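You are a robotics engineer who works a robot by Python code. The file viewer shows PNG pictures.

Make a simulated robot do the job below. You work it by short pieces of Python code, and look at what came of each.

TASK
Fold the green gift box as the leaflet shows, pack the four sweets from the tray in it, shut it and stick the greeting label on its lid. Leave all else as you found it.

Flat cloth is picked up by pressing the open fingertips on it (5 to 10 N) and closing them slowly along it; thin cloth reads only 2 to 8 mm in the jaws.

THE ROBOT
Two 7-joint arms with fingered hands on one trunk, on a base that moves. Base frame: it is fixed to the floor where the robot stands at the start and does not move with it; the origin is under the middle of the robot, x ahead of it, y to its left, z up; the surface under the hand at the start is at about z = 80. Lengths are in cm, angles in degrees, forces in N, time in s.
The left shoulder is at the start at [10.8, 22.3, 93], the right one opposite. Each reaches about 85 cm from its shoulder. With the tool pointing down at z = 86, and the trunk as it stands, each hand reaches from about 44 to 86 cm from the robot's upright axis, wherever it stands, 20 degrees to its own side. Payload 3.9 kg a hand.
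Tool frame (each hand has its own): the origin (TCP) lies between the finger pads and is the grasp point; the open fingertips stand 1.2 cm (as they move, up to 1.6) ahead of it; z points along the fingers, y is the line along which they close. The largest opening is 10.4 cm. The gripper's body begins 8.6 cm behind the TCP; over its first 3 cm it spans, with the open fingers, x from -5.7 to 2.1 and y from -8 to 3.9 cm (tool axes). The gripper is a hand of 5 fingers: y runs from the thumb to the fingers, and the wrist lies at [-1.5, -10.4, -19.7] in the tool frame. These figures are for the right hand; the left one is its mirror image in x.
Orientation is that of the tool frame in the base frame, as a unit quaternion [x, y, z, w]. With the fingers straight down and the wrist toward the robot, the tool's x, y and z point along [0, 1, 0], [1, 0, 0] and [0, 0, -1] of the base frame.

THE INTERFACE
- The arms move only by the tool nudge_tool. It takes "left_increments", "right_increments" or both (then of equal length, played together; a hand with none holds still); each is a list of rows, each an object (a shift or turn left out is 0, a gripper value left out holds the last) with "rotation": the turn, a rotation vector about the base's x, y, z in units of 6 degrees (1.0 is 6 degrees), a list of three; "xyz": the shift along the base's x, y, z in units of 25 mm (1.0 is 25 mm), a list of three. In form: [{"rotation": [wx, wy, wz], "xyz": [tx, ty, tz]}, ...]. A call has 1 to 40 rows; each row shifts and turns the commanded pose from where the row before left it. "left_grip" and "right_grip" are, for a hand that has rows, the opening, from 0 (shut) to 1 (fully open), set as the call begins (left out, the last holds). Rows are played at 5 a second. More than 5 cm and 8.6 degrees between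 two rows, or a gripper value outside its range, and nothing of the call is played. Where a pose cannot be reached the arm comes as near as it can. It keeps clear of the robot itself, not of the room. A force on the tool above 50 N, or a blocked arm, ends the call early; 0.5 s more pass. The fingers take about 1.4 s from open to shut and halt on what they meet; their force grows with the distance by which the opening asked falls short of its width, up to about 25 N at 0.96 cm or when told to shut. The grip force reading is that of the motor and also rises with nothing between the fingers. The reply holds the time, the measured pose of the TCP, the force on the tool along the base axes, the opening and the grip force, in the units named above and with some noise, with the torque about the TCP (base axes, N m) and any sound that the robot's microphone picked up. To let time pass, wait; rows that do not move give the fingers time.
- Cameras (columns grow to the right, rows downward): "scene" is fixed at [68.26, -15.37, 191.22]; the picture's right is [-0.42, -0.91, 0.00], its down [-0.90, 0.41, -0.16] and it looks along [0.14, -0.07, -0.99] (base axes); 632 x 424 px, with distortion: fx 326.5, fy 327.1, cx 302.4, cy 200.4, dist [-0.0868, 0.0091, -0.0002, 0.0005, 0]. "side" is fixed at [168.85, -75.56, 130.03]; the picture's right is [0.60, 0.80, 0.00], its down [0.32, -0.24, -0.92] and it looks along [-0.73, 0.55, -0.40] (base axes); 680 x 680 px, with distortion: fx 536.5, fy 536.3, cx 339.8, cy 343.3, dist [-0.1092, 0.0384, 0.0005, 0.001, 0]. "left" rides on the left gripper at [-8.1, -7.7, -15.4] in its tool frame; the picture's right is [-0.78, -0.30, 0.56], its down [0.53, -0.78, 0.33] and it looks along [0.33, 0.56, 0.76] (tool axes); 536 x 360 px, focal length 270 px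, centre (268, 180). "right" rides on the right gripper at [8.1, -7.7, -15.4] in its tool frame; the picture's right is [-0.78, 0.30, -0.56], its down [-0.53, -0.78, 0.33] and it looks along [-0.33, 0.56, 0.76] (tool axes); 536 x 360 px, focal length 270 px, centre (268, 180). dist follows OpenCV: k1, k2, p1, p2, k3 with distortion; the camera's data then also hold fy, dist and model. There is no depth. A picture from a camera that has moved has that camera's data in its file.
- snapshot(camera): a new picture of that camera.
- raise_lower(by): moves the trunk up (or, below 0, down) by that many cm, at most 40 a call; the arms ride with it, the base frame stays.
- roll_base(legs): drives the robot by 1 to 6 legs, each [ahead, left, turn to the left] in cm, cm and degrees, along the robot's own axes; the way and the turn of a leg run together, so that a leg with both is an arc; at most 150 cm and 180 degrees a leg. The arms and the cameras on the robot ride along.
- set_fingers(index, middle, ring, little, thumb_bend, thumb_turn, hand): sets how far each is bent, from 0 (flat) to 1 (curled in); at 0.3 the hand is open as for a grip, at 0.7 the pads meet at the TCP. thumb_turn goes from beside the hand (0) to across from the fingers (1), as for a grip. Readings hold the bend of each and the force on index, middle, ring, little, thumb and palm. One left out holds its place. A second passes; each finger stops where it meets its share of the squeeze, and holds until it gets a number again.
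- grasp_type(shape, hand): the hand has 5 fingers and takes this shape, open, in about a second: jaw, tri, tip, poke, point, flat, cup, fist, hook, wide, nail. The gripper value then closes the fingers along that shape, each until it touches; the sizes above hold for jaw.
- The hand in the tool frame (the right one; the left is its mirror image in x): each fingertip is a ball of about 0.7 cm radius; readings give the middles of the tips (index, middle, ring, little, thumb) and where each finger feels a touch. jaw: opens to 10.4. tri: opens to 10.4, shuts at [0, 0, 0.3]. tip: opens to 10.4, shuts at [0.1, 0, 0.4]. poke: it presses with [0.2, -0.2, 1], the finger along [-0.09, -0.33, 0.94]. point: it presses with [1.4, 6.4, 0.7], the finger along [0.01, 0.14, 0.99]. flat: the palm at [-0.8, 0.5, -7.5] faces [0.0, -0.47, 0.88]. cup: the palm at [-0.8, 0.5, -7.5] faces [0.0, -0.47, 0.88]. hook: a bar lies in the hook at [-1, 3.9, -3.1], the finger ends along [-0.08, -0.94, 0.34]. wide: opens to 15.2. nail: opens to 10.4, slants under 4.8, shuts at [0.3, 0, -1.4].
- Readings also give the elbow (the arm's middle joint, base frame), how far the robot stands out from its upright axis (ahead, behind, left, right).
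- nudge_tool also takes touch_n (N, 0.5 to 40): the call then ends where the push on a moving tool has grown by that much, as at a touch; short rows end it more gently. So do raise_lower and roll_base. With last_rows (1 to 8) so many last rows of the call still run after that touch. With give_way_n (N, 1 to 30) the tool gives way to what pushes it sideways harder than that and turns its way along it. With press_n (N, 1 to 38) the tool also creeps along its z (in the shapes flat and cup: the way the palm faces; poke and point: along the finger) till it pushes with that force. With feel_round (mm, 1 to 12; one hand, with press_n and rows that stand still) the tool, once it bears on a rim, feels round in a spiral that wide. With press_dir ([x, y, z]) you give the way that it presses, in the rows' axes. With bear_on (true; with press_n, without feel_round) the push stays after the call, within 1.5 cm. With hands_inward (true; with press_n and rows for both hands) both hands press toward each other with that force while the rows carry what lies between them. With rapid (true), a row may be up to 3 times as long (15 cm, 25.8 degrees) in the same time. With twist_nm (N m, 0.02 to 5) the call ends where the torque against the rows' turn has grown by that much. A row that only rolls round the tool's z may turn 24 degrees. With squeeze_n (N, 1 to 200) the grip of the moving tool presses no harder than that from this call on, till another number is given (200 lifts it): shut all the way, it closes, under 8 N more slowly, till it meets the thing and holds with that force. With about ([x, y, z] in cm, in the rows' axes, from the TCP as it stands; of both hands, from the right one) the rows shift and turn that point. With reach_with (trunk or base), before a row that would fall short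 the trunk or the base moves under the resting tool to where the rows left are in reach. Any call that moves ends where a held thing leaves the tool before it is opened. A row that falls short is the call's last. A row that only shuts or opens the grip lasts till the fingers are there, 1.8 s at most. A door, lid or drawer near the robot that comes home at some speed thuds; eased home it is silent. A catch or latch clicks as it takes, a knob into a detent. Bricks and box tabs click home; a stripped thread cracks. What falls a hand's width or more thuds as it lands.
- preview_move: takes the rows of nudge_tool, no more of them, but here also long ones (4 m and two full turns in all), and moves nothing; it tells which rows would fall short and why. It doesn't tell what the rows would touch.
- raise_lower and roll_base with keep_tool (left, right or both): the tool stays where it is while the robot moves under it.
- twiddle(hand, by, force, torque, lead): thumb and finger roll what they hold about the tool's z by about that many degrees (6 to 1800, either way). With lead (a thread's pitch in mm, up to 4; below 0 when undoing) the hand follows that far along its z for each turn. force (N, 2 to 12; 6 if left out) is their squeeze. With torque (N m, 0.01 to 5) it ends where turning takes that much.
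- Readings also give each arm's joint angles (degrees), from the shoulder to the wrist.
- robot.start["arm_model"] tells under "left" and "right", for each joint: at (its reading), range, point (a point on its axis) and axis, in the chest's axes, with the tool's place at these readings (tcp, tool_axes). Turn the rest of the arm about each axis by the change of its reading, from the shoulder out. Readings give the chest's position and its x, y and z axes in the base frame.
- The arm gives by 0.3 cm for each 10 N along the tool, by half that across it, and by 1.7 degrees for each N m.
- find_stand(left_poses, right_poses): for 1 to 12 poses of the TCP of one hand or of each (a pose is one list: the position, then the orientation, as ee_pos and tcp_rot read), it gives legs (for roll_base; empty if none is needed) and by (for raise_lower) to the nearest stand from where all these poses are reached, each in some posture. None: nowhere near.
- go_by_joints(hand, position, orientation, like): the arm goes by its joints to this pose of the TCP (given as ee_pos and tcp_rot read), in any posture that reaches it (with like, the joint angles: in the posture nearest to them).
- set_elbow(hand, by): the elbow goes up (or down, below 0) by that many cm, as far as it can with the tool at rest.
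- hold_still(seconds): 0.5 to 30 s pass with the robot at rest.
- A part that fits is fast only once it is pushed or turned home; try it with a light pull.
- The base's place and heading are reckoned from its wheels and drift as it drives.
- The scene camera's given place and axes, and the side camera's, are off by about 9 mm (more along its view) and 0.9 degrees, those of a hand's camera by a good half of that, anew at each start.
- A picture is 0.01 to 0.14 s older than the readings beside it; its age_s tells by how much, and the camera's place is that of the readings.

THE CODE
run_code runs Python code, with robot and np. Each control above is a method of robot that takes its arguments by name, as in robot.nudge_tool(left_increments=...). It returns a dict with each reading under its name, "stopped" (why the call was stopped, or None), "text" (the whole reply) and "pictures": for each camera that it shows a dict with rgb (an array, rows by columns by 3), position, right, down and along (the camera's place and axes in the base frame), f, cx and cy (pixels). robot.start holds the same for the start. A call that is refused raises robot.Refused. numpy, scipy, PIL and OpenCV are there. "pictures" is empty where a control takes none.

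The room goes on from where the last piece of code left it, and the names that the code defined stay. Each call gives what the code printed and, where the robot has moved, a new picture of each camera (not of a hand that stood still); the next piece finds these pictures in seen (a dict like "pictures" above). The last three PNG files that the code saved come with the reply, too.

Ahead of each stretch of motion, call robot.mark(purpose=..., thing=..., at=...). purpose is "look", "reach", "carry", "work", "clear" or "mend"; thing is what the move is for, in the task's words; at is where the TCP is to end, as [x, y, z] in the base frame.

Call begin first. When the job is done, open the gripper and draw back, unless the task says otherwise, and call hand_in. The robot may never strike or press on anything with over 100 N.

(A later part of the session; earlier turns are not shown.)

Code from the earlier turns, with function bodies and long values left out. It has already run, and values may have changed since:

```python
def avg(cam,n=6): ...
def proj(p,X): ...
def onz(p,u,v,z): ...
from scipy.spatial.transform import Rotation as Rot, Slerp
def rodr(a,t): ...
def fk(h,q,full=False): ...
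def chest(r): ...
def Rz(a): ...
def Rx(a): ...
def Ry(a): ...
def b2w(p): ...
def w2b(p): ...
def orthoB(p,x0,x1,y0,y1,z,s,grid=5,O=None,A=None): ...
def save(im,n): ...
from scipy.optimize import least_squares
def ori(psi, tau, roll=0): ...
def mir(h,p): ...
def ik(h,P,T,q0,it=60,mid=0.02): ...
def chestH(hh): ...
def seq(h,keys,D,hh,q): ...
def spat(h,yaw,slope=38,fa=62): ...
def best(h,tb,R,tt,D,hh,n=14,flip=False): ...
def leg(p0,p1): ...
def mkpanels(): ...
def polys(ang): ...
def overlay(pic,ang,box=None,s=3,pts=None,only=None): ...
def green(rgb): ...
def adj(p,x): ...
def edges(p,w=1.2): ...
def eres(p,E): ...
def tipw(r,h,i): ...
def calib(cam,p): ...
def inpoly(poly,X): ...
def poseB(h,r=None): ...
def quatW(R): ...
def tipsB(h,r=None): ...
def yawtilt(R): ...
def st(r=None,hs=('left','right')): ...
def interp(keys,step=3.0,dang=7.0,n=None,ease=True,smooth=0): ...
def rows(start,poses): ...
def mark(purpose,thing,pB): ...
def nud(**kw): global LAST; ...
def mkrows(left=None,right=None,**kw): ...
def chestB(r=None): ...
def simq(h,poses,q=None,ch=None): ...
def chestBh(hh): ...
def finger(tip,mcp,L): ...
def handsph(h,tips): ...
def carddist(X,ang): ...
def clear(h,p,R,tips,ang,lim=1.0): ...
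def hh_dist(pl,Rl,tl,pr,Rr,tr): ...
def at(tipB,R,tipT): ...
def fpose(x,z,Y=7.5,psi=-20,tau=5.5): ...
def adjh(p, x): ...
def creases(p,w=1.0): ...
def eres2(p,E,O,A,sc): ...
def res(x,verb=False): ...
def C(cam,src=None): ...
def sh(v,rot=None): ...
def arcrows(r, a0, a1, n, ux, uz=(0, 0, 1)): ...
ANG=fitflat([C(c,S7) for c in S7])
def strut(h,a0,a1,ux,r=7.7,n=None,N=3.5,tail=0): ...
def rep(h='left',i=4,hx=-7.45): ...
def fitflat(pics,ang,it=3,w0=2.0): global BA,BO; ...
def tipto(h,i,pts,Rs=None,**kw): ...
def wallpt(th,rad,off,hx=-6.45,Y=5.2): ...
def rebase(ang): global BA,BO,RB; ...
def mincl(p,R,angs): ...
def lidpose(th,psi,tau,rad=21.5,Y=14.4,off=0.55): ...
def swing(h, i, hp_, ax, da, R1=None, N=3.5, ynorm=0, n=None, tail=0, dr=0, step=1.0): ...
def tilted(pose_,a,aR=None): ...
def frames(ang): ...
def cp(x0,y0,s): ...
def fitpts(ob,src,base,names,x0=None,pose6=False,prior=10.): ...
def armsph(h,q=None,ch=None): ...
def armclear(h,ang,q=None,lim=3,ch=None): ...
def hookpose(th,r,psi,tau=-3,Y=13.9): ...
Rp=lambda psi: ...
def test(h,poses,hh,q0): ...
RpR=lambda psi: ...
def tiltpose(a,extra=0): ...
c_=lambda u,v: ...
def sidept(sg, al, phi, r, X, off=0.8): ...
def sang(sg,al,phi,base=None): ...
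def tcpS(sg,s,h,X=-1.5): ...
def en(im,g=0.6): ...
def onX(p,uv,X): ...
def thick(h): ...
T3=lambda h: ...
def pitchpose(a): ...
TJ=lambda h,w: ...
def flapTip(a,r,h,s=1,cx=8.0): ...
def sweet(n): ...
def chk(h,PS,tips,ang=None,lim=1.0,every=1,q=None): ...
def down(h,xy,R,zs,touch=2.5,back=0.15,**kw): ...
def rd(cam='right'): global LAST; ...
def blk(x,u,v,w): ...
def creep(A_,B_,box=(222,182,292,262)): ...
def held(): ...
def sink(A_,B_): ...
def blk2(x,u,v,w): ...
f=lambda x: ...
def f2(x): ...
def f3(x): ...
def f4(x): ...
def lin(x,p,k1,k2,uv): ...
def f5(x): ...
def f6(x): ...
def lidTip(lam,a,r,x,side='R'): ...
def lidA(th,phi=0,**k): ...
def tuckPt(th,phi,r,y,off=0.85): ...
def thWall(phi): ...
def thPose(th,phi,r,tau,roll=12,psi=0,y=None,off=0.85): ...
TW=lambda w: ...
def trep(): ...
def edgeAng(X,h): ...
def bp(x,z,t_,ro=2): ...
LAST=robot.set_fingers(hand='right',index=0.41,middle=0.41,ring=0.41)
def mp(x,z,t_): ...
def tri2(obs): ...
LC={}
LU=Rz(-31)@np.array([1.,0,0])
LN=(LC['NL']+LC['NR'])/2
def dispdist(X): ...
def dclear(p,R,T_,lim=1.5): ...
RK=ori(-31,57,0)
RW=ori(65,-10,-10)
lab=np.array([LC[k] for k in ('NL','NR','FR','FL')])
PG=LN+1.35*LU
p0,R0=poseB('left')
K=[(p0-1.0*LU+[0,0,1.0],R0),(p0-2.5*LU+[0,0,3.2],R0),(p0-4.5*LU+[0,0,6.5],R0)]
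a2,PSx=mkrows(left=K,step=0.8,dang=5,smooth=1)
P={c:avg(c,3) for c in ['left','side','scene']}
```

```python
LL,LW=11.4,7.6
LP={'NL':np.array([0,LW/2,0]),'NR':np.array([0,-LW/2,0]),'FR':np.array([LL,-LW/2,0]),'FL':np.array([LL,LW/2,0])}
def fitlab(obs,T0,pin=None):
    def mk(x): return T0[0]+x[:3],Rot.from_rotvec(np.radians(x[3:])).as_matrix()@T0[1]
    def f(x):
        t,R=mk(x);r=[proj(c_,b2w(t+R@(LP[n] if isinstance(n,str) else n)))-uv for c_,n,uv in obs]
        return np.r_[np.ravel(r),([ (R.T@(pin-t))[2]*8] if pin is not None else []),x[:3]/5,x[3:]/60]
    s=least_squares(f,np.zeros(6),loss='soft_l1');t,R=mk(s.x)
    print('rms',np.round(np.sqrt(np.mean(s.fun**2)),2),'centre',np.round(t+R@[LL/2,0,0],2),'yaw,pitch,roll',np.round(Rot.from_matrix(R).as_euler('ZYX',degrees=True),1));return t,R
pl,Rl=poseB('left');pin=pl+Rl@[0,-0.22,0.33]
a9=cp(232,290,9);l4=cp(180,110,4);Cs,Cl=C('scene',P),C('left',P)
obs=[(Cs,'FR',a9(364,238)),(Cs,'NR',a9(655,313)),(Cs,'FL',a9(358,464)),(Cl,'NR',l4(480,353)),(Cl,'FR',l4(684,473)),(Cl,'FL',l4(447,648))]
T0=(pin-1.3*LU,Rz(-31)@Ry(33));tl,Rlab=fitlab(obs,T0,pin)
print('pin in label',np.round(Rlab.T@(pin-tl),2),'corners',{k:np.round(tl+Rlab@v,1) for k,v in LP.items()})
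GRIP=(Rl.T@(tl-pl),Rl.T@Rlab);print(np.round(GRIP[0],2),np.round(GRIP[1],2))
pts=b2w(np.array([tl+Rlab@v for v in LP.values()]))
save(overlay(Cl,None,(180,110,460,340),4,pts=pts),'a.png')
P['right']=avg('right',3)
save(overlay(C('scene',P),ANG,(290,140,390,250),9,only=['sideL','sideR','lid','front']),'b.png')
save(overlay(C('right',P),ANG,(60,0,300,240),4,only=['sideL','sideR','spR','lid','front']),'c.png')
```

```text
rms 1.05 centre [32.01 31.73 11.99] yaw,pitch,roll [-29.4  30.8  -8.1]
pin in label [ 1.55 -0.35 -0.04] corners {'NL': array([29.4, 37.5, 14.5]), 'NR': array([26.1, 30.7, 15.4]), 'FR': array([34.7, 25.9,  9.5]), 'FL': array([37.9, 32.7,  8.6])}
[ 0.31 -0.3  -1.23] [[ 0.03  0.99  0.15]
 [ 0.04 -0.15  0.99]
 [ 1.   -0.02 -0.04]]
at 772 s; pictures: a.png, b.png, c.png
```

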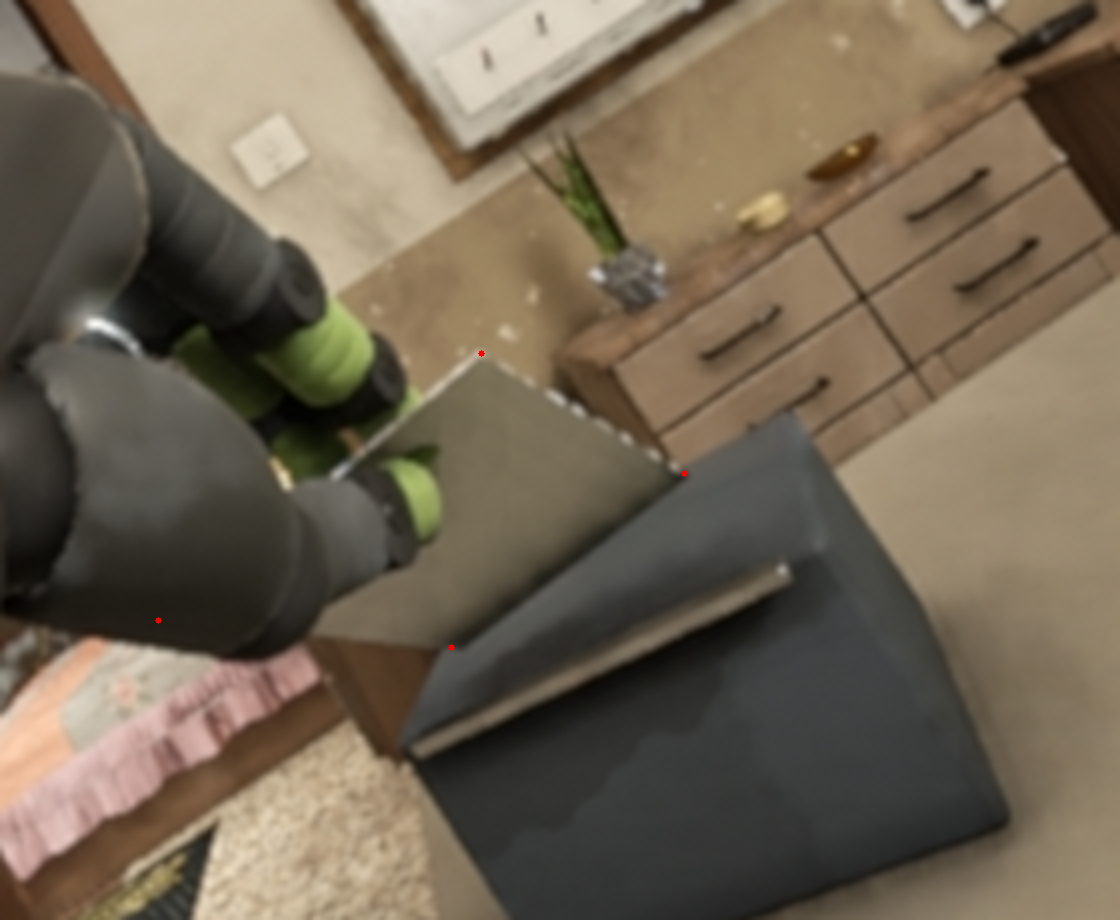

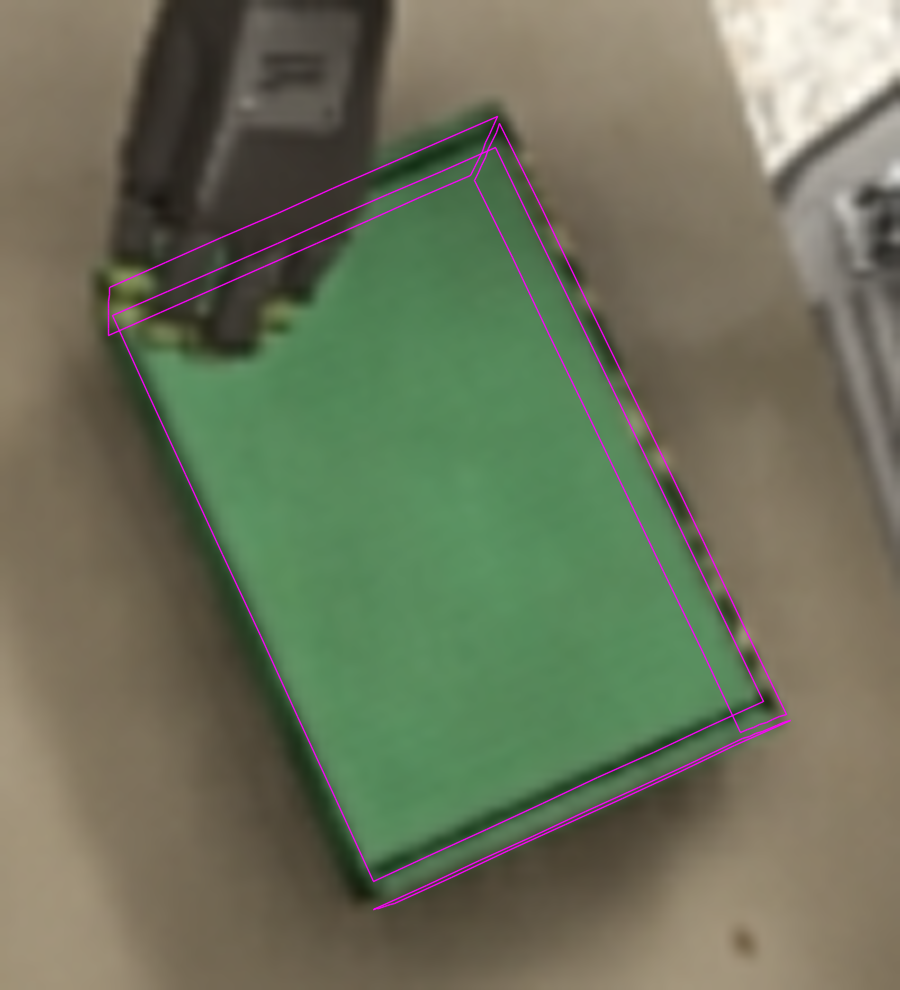

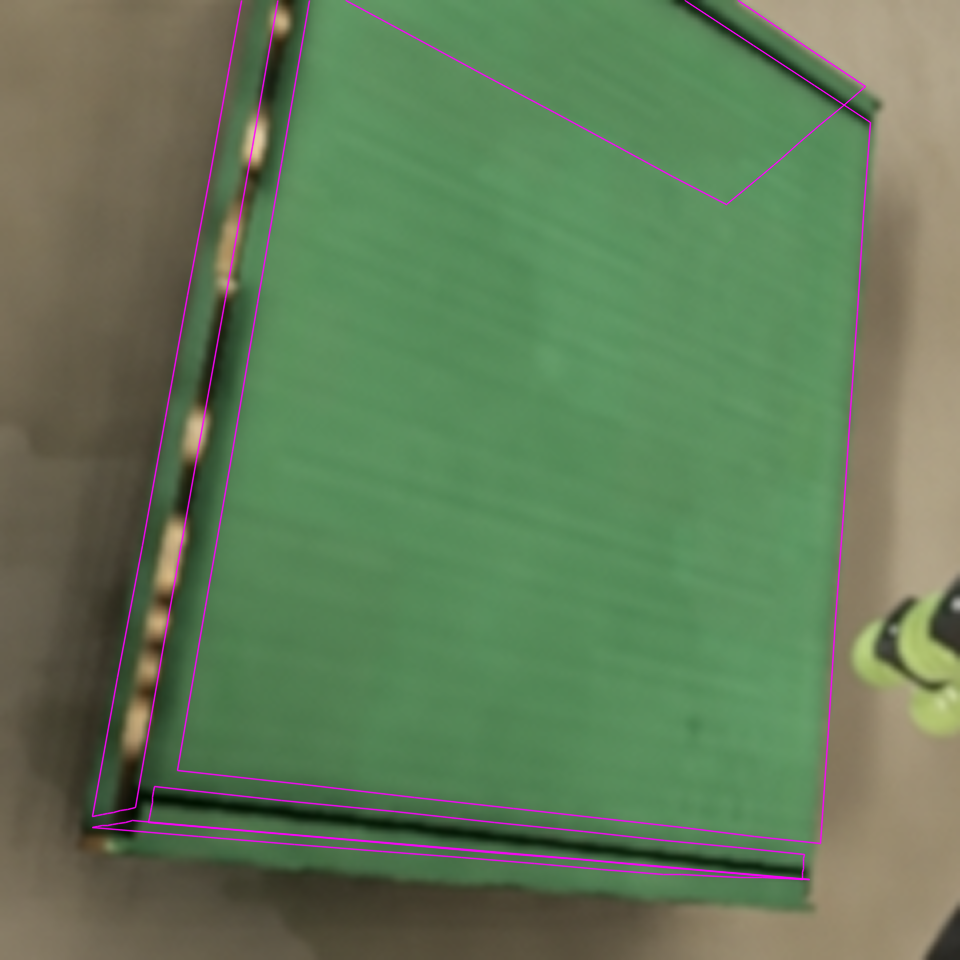

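```python
a9b=cp(290,140,9);r4=cp(60,0,4);s5=cp(160,250,5);Cs,Cr,Cd=C('scene',P),C('right',P),C('side',P)
ob=[(Cs,(-1,-1),a9b(500,104)),(Cs,(-1,1),a9b(787,715)),(Cs,(1,1),a9b(364,903)),(Cr,(-1,-1),r4(112,850)),(Cr,(1,-1),r4(813,909)),(Cr,(1,1),r4(880,103)),(Cd,(1,-1),s5(722,537)),(Cd,(-1,-1),s5(330,643)),(Cd,(-1,1),s5(86,423)),(Cd,(1,1),s5(430,346))]
def fb(x): return np.ravel([proj(c_,b2w(np.array([x[0],x[1],0])+Rz(x[2])@[sx*x[3],sy*x[4],x[5]]))-uv for c_,(sx,sy),uv in ob])
s=least_squares(fb,[0,0,0,7.9,12.15,8.1]);print(np.round(s.x,2),np.round(s.fun,1))
ANG.update(dx=s.x[0],dy=s.x[1],yaw=s.x[2]);rebase(ANG)
pl,Rl=poseB('left');print(np.round(pl,2))
def handFor(far,pitch,yaw=0,roll=0,G=None):
    G=G or GRIP;R=Rz(yaw)@Ry(pitch)@Rx(roll);t=np.array(far,float)-R@[LL,0,0];Rh=R@G[1].T;return t-Rh@G[0],Rh
TLc=np.array(LAST['left_fingertips']);pr,Rr=poseB('right');TO=np.array(LAST['right_fingertips'])
hov=handFor((5.6,-2.1,11.5),31);print(np.round(hov[0],2),yawtilt(hov[1]))
KL=[(np.array([24,29,18.5]),ori(-27,57,1)),(np.array([11,17,20.5]),ori(-16,57,4)),(np.array([0.5,3,19]),ori(-7,57,7)),hov]
a2,PSx=mkrows(left=KL,step=2.2,dang=5,smooth=2)
qs=simq('left',PSx['left'])
for (p,R),qq in list(zip(PSx['left'],qs))[::2]+[(PSx['left'][-1],qs[-1])]:
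    Tl=p+R@GRIP[0];Rb=R@GRIP[1];Xl=np.array([Tl+Rb@[u,v,0] for u in np.linspace(0,LL,8) for v in np.linspace(-3.8,3.8,6)])
    S,N=handsph('right',TO);dr=(np.linalg.norm(Xl[:,None]-(pr+S[:,:3]@Rr.T)[None],axis=2)-S[:,3]).min()
    print(np.round(p,1),qq,np.round(armsph('left',qq[0])[2][3],0),armclear('left',ANG,qq[0],5),'lab minh',np.round(Xl[:,2].min(),1),'to right',round(dr,1),hh_dist(p,R,TLc,pr,Rr,TO)[0])
lo=handFor((5.6,-2.1,7.95),31)[0];lo2=np.array([-4.4,lo[1],10.0])
print(robot.preview_move(left_increments=a2['left_increments']+rows(hov,[(lo,hov[1]),(lo2,hov[1]),(lo2+[-3.5,0,0.3],hov[1])]))['text'])
```

```text
[ 0.18 -0.44 -0.99  7.93 12.28  7.96] [-0.4 -0.4 -0.3  0.5  1.2 -0.3  0.2 -0.3 -0.2  0.2 -0.2  0.6  0.6 -0.5
 -0.1  0.5 -0.7 -0.3 -0.  -0.6]
[27.84 34.18 14.49]
[-3.02 -2.48 16.9 ] [-5.9, 56.5, 6.6]
[27.1 33.2 15.3] ([62, 59, -55, 73, 7, 13, 65], 0.0, 0) [-21.  53.  19.] [] lab minh 9.4 to right 40.9 38.6
[25.1 30.5 17.3] ([58, 61, -50, 84, 8, 2, 63], 0.0, 0) [-22.  54.  18.] [] lab minh 11.5 to right 37.6 35.2
[22.4 27.6 18.7] ([52, 61, -42, 96, 7, -10, 61], 0.0, 0) [-23.  54.  17.] [] lab minh 12.9 to right 33.8 31.6
[19.3 24.6 19.2] ([46, 59, -36, 106, 2, -22, 61], 0.0, 0) [-24.  54.  15.] [] lab minh 13.5 to right 29.9 27.9
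[16.1 21.7 19.7] ([43, 56, -34, 116, -3, -34, 61], 0.0, 0) [-24.  53.  14.] ['elbow/table 4.6'] lab minh 14.1 to right 26.0 24.7
[13.  18.8 20.2] ([42, 51, -35, 124, -7, -46, 60], 0.0, 0) [-23.  51.  12.] ['elbow/table 2.6'] lab minh 14.6 to right 22.3 21.8
[10.  15.6 20.3] ([43, 45, -38, 129, -12, -57, 57], 0.0, 0) [-22.  48.  10.] ['elbow/table 0.9', 'fore0/table 4.9', 'upper/table 4.7'] lab minh 14.8 to right 18.5 19.4
[ 7.4 12.2 20. ] ([43, 37, -42, 133, -19, -67, 53], 0.0, 0) [-21.  44.   7.] ['elbow/table -1.3', 'fore0/table 2.4', 'upper/table 2.2'] lab minh 14.5 to right 14.7 16.5
[ 4.8  8.8 19.6] ([43, 27, -47, 134, -27, -76, 48], 0.0, 0) [-20.  39.   5.] ['elbow/table -3.4', 'fore0/table 0.0', 'upper/table -0.2'] lab minh 14.2 to right 11.1 12.9
[ 2.2  5.3 19.2] ([41, 17, -51, 133, -37, -81, 43], 0.0, 0) [-21.  33.   3.] ['elbow/table -5.3', 'fore/table 3.7', 'fore0/table -2.2', 'upper/table -2.4'] lab minh 13.9 to right 7.7 9.5
[-0.2  1.9 18.5] ([38, 8, -55, 130, -47, -83, 39], 0.0, 0) [-23.  28.   1.] ['elbow/table -5.6', 'fore/table 2.2', 'fore0/table -4.0', 'upper/table -4.2'] lab minh 13.2 to right 4.2 6.8
[-2.3 -1.3 17.4] ([34, 1, -59, 126, -54, -83, 38], 0.0, 0) [-25.  25.  -0.] ['elbow/table -5.6'] lab minh 12.0 to right 1.5 5.4
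[-3.  -2.5 16.9] ([33, -1, -60, 125, -57, -83, 38], 0.0, 0) [-26.  24.  -1.] ['elbow/table -5.6'] lab minh 11.5 to right 1.4 5.4
every row is in reach
left fingertips at the last pose, as now bent (base frame): [[83.7, -41.9, 90.5], [82.0, -41.9, 90.5], [80.2, -42.1, 90.7], [78.7, -42.7, 91.7], [82.9, -42.6, 89.6]]
at 772 s; pictures: scene, side
```

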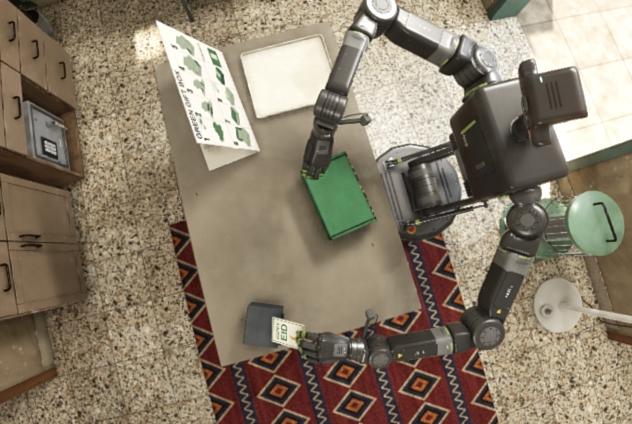

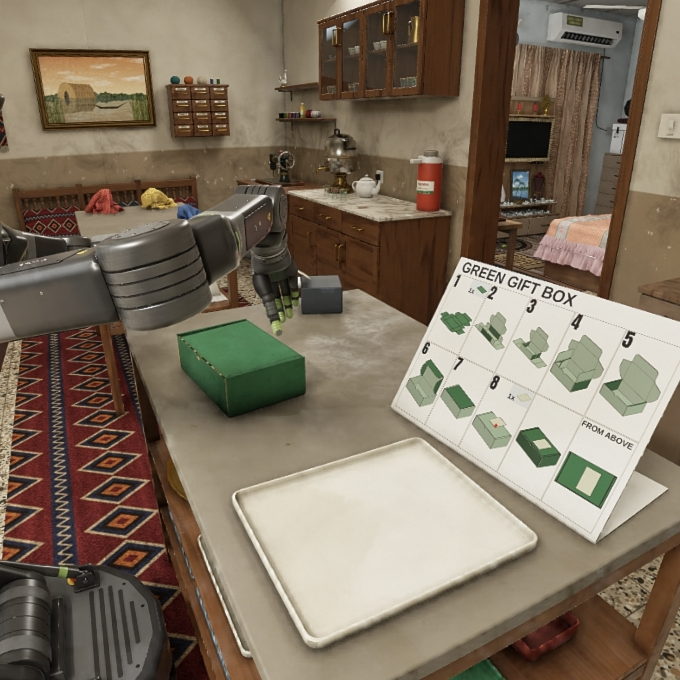

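```python
E0=w2b(onz(Cs,421,310,80));E1=w2b(onz(Cs,330,24,80));E2=w2b(onz(Cs,221,367,80))
def tabd(X):
    a=(E1-E0)[:2];a/=np.linalg.norm(a);n1=np.array([a[1],-a[0]]);n1*=-np.sign(n1@(np.zeros(2)-E0[:2]))
    b=(E2-E0)[:2];b/=np.linalg.norm(b);n2=np.array([b[1],-b[0]]);n2*=-np.sign(n2@(np.zeros(2)-E0[:2]))
    q=np.stack([(X[:,:2]-E0[:2])@n1,(X[:,:2]-E0[:2])@n2,X[:,2]],1);return np.linalg.norm(np.maximum(q,0),axis=1)
c,Rc=chestB();fw=Rc[:,0].copy();fw[2]=0;fw/=np.linalg.norm(fw)
for nm,ch,sh in [('now',(c,Rc),np.zeros(3)),('up7',chestBh(19.7),np.array([0,0,7.])),('up12',chestBh(24.3),np.array([0,0,7.])),('back12',(c-12*fw,Rc),-12*fw)]:
    keys=[(pl+sh,Rl)]+([] if nm=='back12' else KL[:1])+KL[1:]+[(lo,hov[1]),(lo2,hov[1]),(lo2+[-3.5,0,0.3],hov[1])]
    o=simq('left',interp(keys,step=2.5,dang=6),None,ch);ds=[]
    for qq in o:
        S,N,pts=armsph('left',qq[0],ch);ds.append((tabd(S[:,:3])-S[:,3]).min())
    print(nm,'err',max(x[1] for x in o),'min arm-table',round(min(ds),1),o[-3][0],np.round(pts[3],0),simq('right',[at((4.9,-2.1,8.9),RW,TO[0])],None,ch))
```

```text
now err 0.0 min arm-table 1.4 [24, 3, -63, 120, -65, -77, 49] [-33.  26.  -4.] [([105, 32, -96, 93, 94, -60, -15], 0.0, 0)]
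up7 err 0.0 min arm-table 10.6 [13, 4, -58, 110, -72, -65, 61] [-38.  29.   3.] [([95, 29, -99, 87, 91, -53, -18], 0.0, 0)]
up12 err 0.0 min arm-table 11.0 [6, 2, -53, 99, -80, -57, 71] [-42.  29.   8.] [([85, 26, -101, 79, 90, -48, -23], 0.0, 0)]
back12 err 0.0 min arm-table 9.9 [42, 5, -59, 103, -51, -73, 60] [-35.  28.   1.] [([101, 16, -91, 54, 102, -65, -40], 0.0, 0)]
at 772 s; pictures: none, as the robot has not moved
```

```python
mark('carry','greeting label',hov[0])
LAST=robot.raise_lower(by=7);st()
assert LAST['left_finger forces'][4]>3
pl,Rl=poseB('left')
KL=[(np.array([13,19,21.5]),ori(-18,57,3)),(np.array([1,4,19.5]),ori(-8,57,6)),hov]
a2,PSx=mkrows(left=KL,step=2.2,dang=5,smooth=2)
pv=robot.preview_move(**a2)['text'];print(pv);assert pv.startswith('every row')
nud(**a2);st();print(np.round(w2b(np.array(LAST['left_elbow'])),0),LAST['left_fingertips'])
P={c:avg(c,3) for c in ['left','right','side','scene']}
pl,Rl=poseB('left');tl,Rlab=pl+Rl@GRIP[0],Rl@GRIP[1];pts=b2w(np.array([tl+Rlab@v for v in LP.values()]))
save(np.vstack([overlay(C('left',P),ANG,(140,100,500,360),3,pts=pts,only=['lid']),overlay(C('right',P),ANG,(0,0,360,260),3,pts=pts,only=['lid'])]),'a.png')
save(overlay(C('scene',P),ANG,(290,140,400,250),9,pts=pts,only=['lid']),'b.png')
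save(overlay(C('side',P),ANG,(160,270,330,420),6,pts=pts,only=['lid']),'c.png')
```

```text
t 773.2 stopped: None
  left tcp [27.96 34.15 21.46] ori [-30.1, 56.9, -0.4] F [-0.1 -0.3 -0.2] w 0.01 ff [5.2, 1.4, 1.1, 0.0, 7.7, 0.1] idx [28.25 33.36 21.62] th [27.97 34.18 20.75] q [61, 54, -57, 61, 3, 20, 68]
  right tcp [  2.68 -11.86  22.78] ori [65.6, -10.8, -10.0] F [-0.3 -0.5  0.3] w 10.39 ff [0.0, 0.0, 0.0, 0.1, 0.1, 0.0] idx [ 4.64 -6.43 21.24] th [  0.08 -17.21  23.63] q [84, 30, -62, 87, 82, -85, -24]
  * ['left_touch: [[-0.62, -0.03, 0.44], [0.87, -0.28, 0.34], [2.57, -0.71, -0.11], -, [0.07, -0.21, 0.27]]']
every row is in reach
left fingertips at the last pose, as now bent (base frame): [[83.6, -37.1, 97.1], [82.1, -37.1, 97.1], [80.4, -37.3, 97.3], [78.9, -38.0, 98.3], [82.9, -37.7, 96.3]]
t 779.4 stopped: None
  left tcp [-3.01 -2.47 17.06] ori [-5.6, 56.7, 6.8] F [ 0.3 -0.1  0.4] w 0.01 ff [5.6, 1.2, 1.2, 0.1, 8.0, 0.1] idx [-2.44 -3.2  17.09] th [-3.23 -2.28 16.3 ] q [20, 3, -57, 116, -64, -71, 51]
  right tcp [  2.52 -12.14  22.71] ori [65.6, -10.8, -10.0] F [1.1 0.2 0.2] w 10.39 ff [0.0, 0.1, 0.1, 0.0, 0.1, 0.0] idx [ 4.48 -6.71 21.17] th [ -0.08 -17.49  23.56] q [83, 30, -61, 87, 81, -86, -25]
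  * ['left_touch: [[-0.67, -0.04, 0.34], [0.9, -0.41, 0.37], [2.6, -0.61, -0.09], -, [0.02, -0.34, 0.27]]', "left joints allow a turn about the tool's z of: [290.0, -20.0]"]
[-33.  26.   5.] [[-0.67, 0.44, 0.47], [1.1, 0.22, 0.23], [2.58, -0.09, -0.04], [4.13, 0.06, -1.28], [0.07, -0.78, 0.23]]
at 779 s; pictures: scene, right, left, side, a.png, b.png, c.png
```

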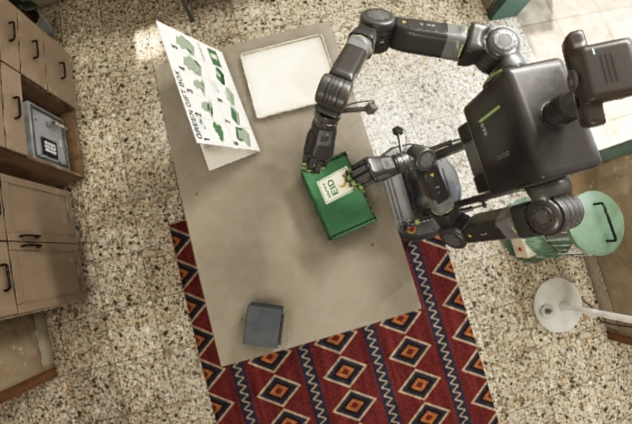

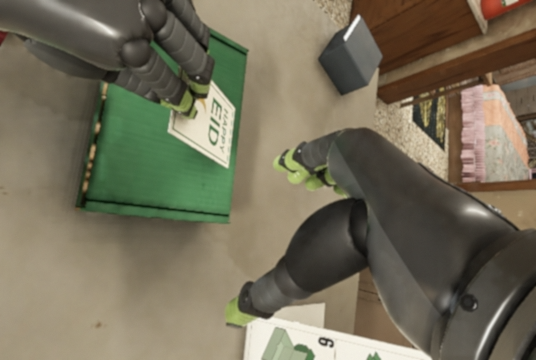

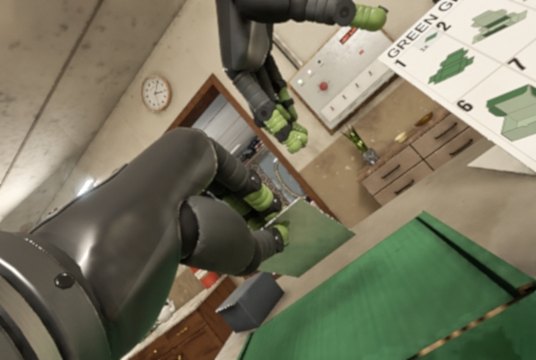

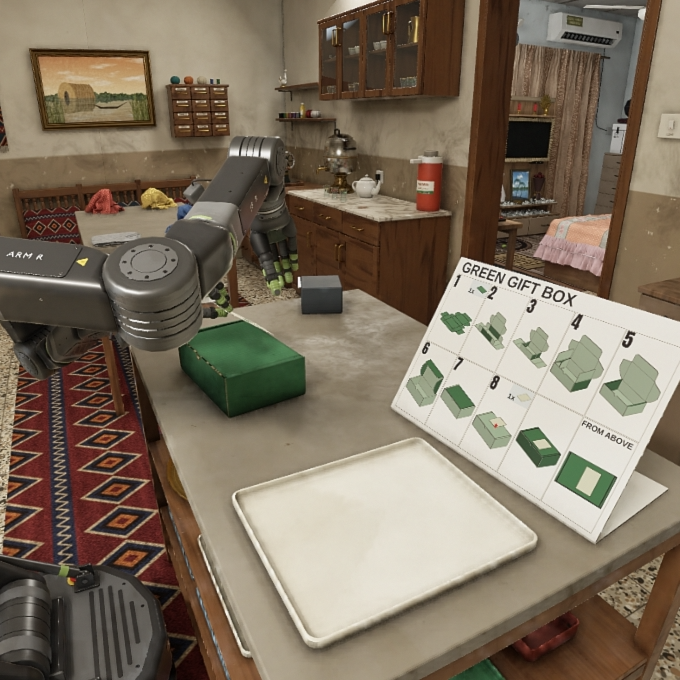

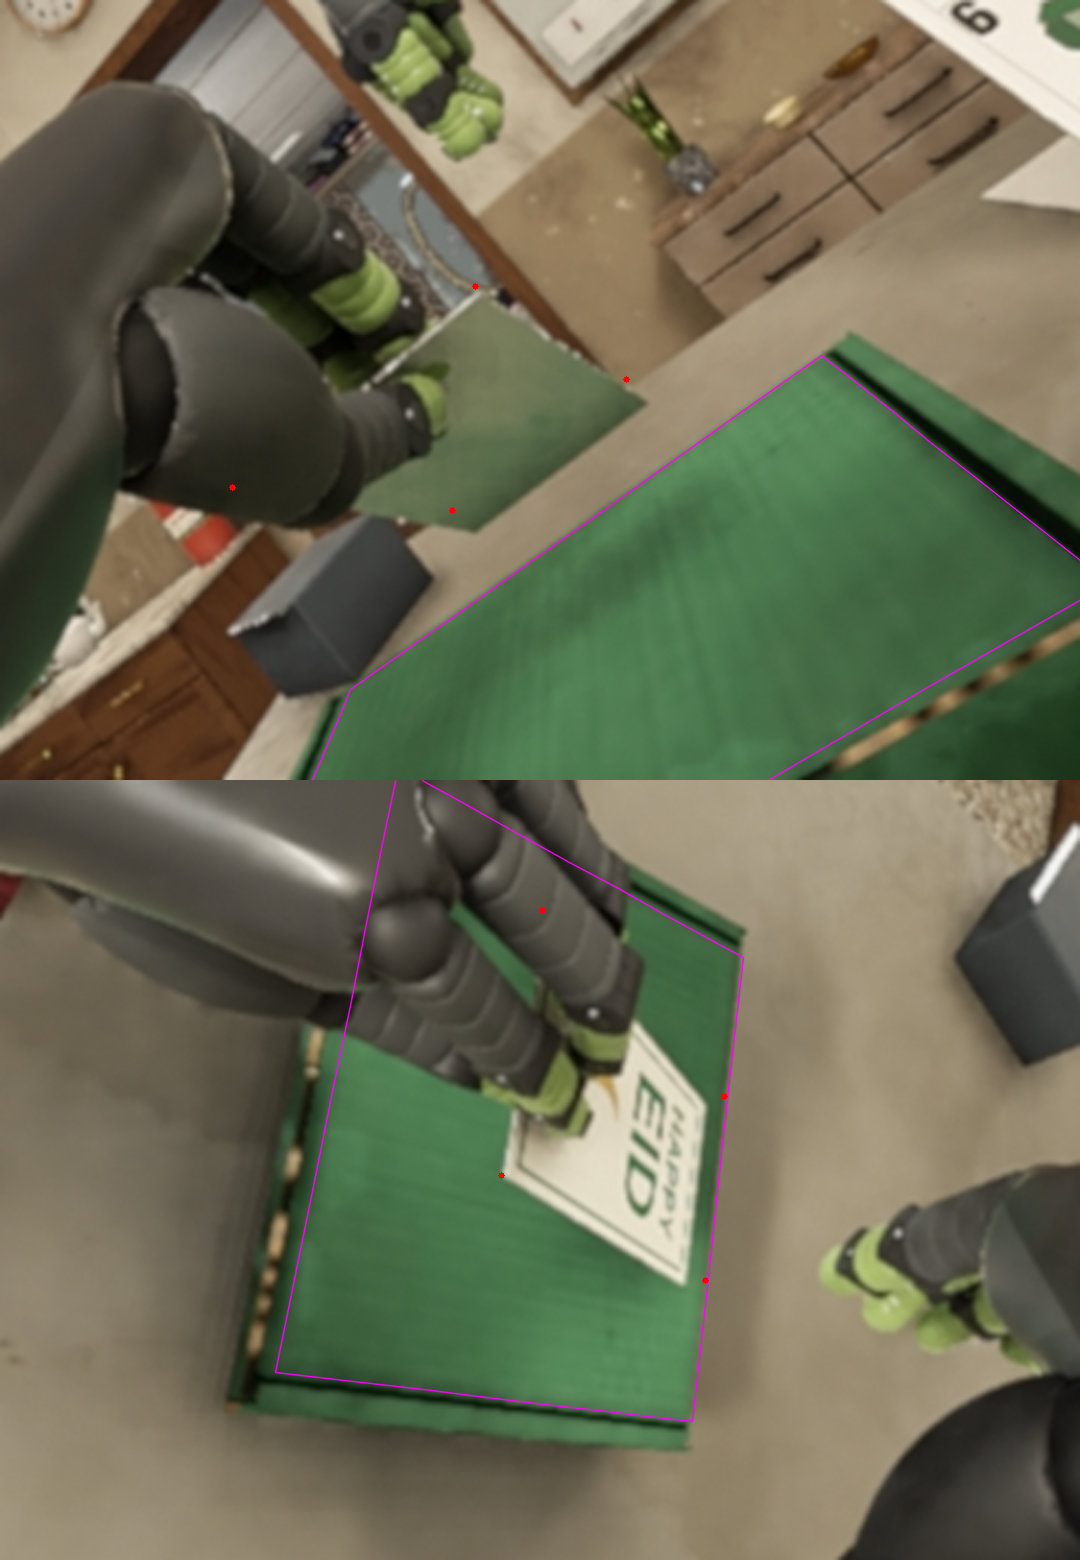

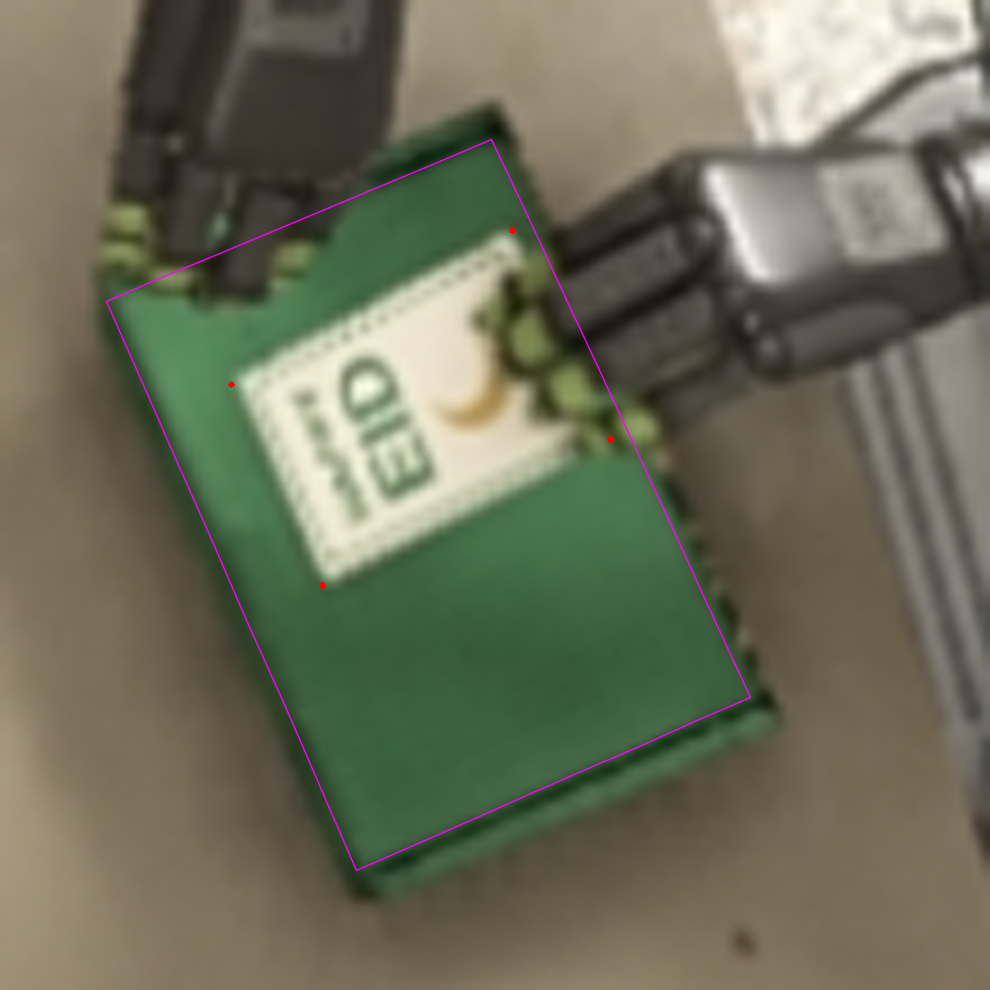

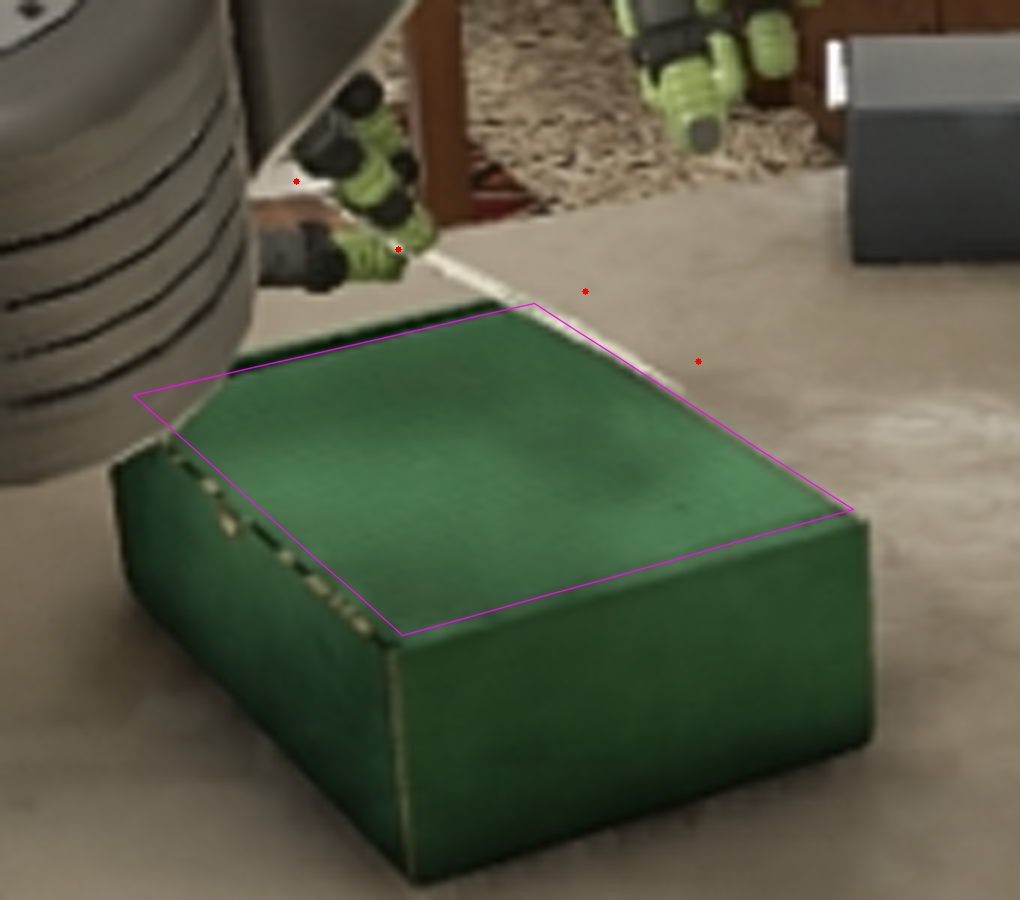

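```python
l3=cp(140,100,3);r3=cp(0,0,3);s6=cp(160,270,6);Cs,Cr,Cd,Cl=[C(k,P) for k in ('scene','right','side','left')]
obs=[(Cl,'NR',l3(482,293)),(Cl,'FR',l3(646,402)),(Cl,'FL',l3(474,531)),(Cr,'NR',r3(502,397)),(Cr,'FR',r3(686,505)),(Cr,'FL',r3(707,325)),(Cs,'FR',a9b(235,381)),(Cs,'NR',a9b(506,229)),(Cs,'FL',a9b(328,582)),(Cd,'FR',s6(686,392))]
pin=pl+Rl@[0,-0.22,0.33]
tl,Rlab=fitlab(obs,(tl,Rlab),pin)
print('pin in label',np.round(Rlab.T@(pin-tl),2),{k:np.round(tl+Rlab@v,2) for k,v in LP.items()})
for n in ('NR','FR','FL'):
    X,e=tri2([(c_,uv) for c_,m,uv in obs if m==n]);print(n,np.round(w2b(X),2),e)
GRIP=(Rl.T@(tl-pl),Rl.T@Rlab);PINL=Rlab.T@(pin-tl)
# box corners as seen by the same cameras
print('back-right',np.round(w2b(tri2([(Cl,l3(849,332)),(Cr,r3(690,668)),(Cd,s6(868,520))])[0]),2),'back-left',np.round(w2b(tri2([(Cr,r3(745,150)),(Cs,a9b(366,902))])[0]),2),'front-right',np.round(w2b(tri2([(Cr,r3(243,630)),(Cs,a9b(500,104)),(Cd,s6(396,648))])[0]),2))
```

```text
rms 0.45 centre [ 0.68 -2.13 14.05] yaw,pitch,roll [-0.5 34.9 -0. ]
pin in label [ 1.3  -0.34  0.15] {'NL': array([-3.96,  1.71, 17.32]), 'NR': array([-4.03, -5.89, 17.32]), 'FR': array([ 5.32, -5.97, 10.79]), 'FL': array([ 5.38,  1.63, 10.79])}
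NR [-4.05 -5.94 17.33] [np.float64(0.04), np.float64(0.06), np.float64(0.09)]
FR [ 5.28 -5.94 10.81] [np.float64(0.07), np.float64(0.07), np.float64(0.11), np.float64(0.15)]
FL [ 5.33  1.6  10.78] [np.float64(0.08), np.float64(0.06), np.float64(0.11)]
back-right [  7.98 -12.18   7.99] back-left [ 8.1  12.31  7.93] front-right [ -7.89 -12.2    8.12]
at 779 s; pictures: none, as the robot has not moved
```

```python
FAR=np.array([5.6,-2.15,7.93]);Rh=Rz(0.5)@Rl;off=Rh@np.array([0,-0.22,0.33]);rr=LL-PINL[0]
def layPose(pitch,dz=0):
    R=Ry(pitch);return FAR+[0,0,dz]+R@np.array([-rr,PINL[1],PINL[2]])-off,Rh
KL=[layPose(35,0.9),layPose(33),layPose(27),layPose(20),layPose(12)]
TO=np.array(LAST['right_fingertips']);TLc=np.array(LAST['left_fingertips'])
KR=[at((4.9,-3.5,15),RW,TO[0]),at((4.75,-2.2,11),RW,TO[0])]
a2,PSx=mkrows(left=KL,right=KR,step=0.75,dang=5,smooth=1)
for (p,R),(p2,R2) in list(zip(PSx['left'],PSx['right']))[-3:]: print(np.round(p,2),clear('left',p,R,TLc,ANG,0.8),hh_dist(p,R,TLc,p2,R2,TO))
pv=robot.preview_move(**a2)['text'];print(pv);assert pv.startswith('every row')
mark('carry','greeting label',KL[-1][0])
nud(**a2,touch_n=7);st();print(np.round(w2b(np.array(LAST['left_elbow'])),0),LAST['left_fingertips'])
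P={c:avg(c,3) for c in ['left','right','side','scene']}
Rlab=Ry(12);tl=FAR-Rlab@[LL,0,0];pts=b2w(np.array([tl+Rlab@v for v in LP.values()]))
save(np.vstack([overlay(C('left',P),ANG,(140,100,500,360),3,pts=pts,only=['lid']),overlay(C('right',P),ANG,(0,0,360,260),3,pts=pts,only=['lid'])]),'a.png')
save(overlay(C('scene',P),ANG,(290,140,400,250),9,pts=pts,only=['lid']),'b.png')
save(overlay(C('side',P),None,(160,270,330,420),6,pts=pts),'c.png')
```

```text
[-4.21 -2.52 11.2 ] [] (6.6, 'mid2', 'idx1')
[-4.32 -2.52 10.82] [] (6.6, 'mid2', 'idx1')
[-4.41 -2.52 10.54] [] (6.6, 'mid2', 'idx1')
every row is in reach
left fingertips at the last pose, as now bent (base frame): [[83.8, -38.6, 90.6], [82.0, -38.5, 90.7], [80.3, -38.8, 90.8], [78.9, -39.4, 91.8], [82.9, -39.3, 89.8]]
right fingertips at the last pose, as now bent (base frame): [[83.0, -29.7, 91.2], [83.8, -28.2, 91.4], [84.4, -26.7, 92.1], [84.9, -25.7, 94.2], [93.5, -34.9, 93.5]]
t 785.3 stopped: None
  left tcp [-4.52 -2.57 10.57] ori [-5.1, 56.7, 6.8] F [-0.2  0.3  1. ] w 0.01 ff [7.3, 2.6, 0.0, 0.0, 8.9, 0.0] idx [-4.13 -3.29 10.54] th [-4.77 -2.4   9.63] q [14, 5, -60, 109, -72, -68, 63]
  right tcp [ 2.73 -7.64 12.68] ori [65.0, -10.2, -9.9] F [ 0.2 -0.5 -0.7] w 10.39 ff [0.1, 0.1, 0.1, 0.0, 0.0, 0.1] idx [ 4.74 -2.21 11.2 ] th [  0.08 -12.97  13.47] q [73, 26, -65, 88, 72, -76, -21]
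  * ['left_touch: [[-0.68, -0.03, 0.56], [0.97, -0.27, 0.48], -, -, [0.12, -0.53, -0.04]]', "left joints allow a turn about the tool's z of: [280.0, -30.0]", "right joints allow a turn about the tool's z of: [100.0, -100.0]"]
[-35.  29.   4.] [[-0.69, 0.29, 0.35], [1.1, 0.22, 0.23], [2.64, 0.07, -0.12], [4.13, 0.06, -1.28], [0.03, -0.94, 0.31]]
at 785 s; pictures: scene, right, left, side, a.png, b.png, c.png
```

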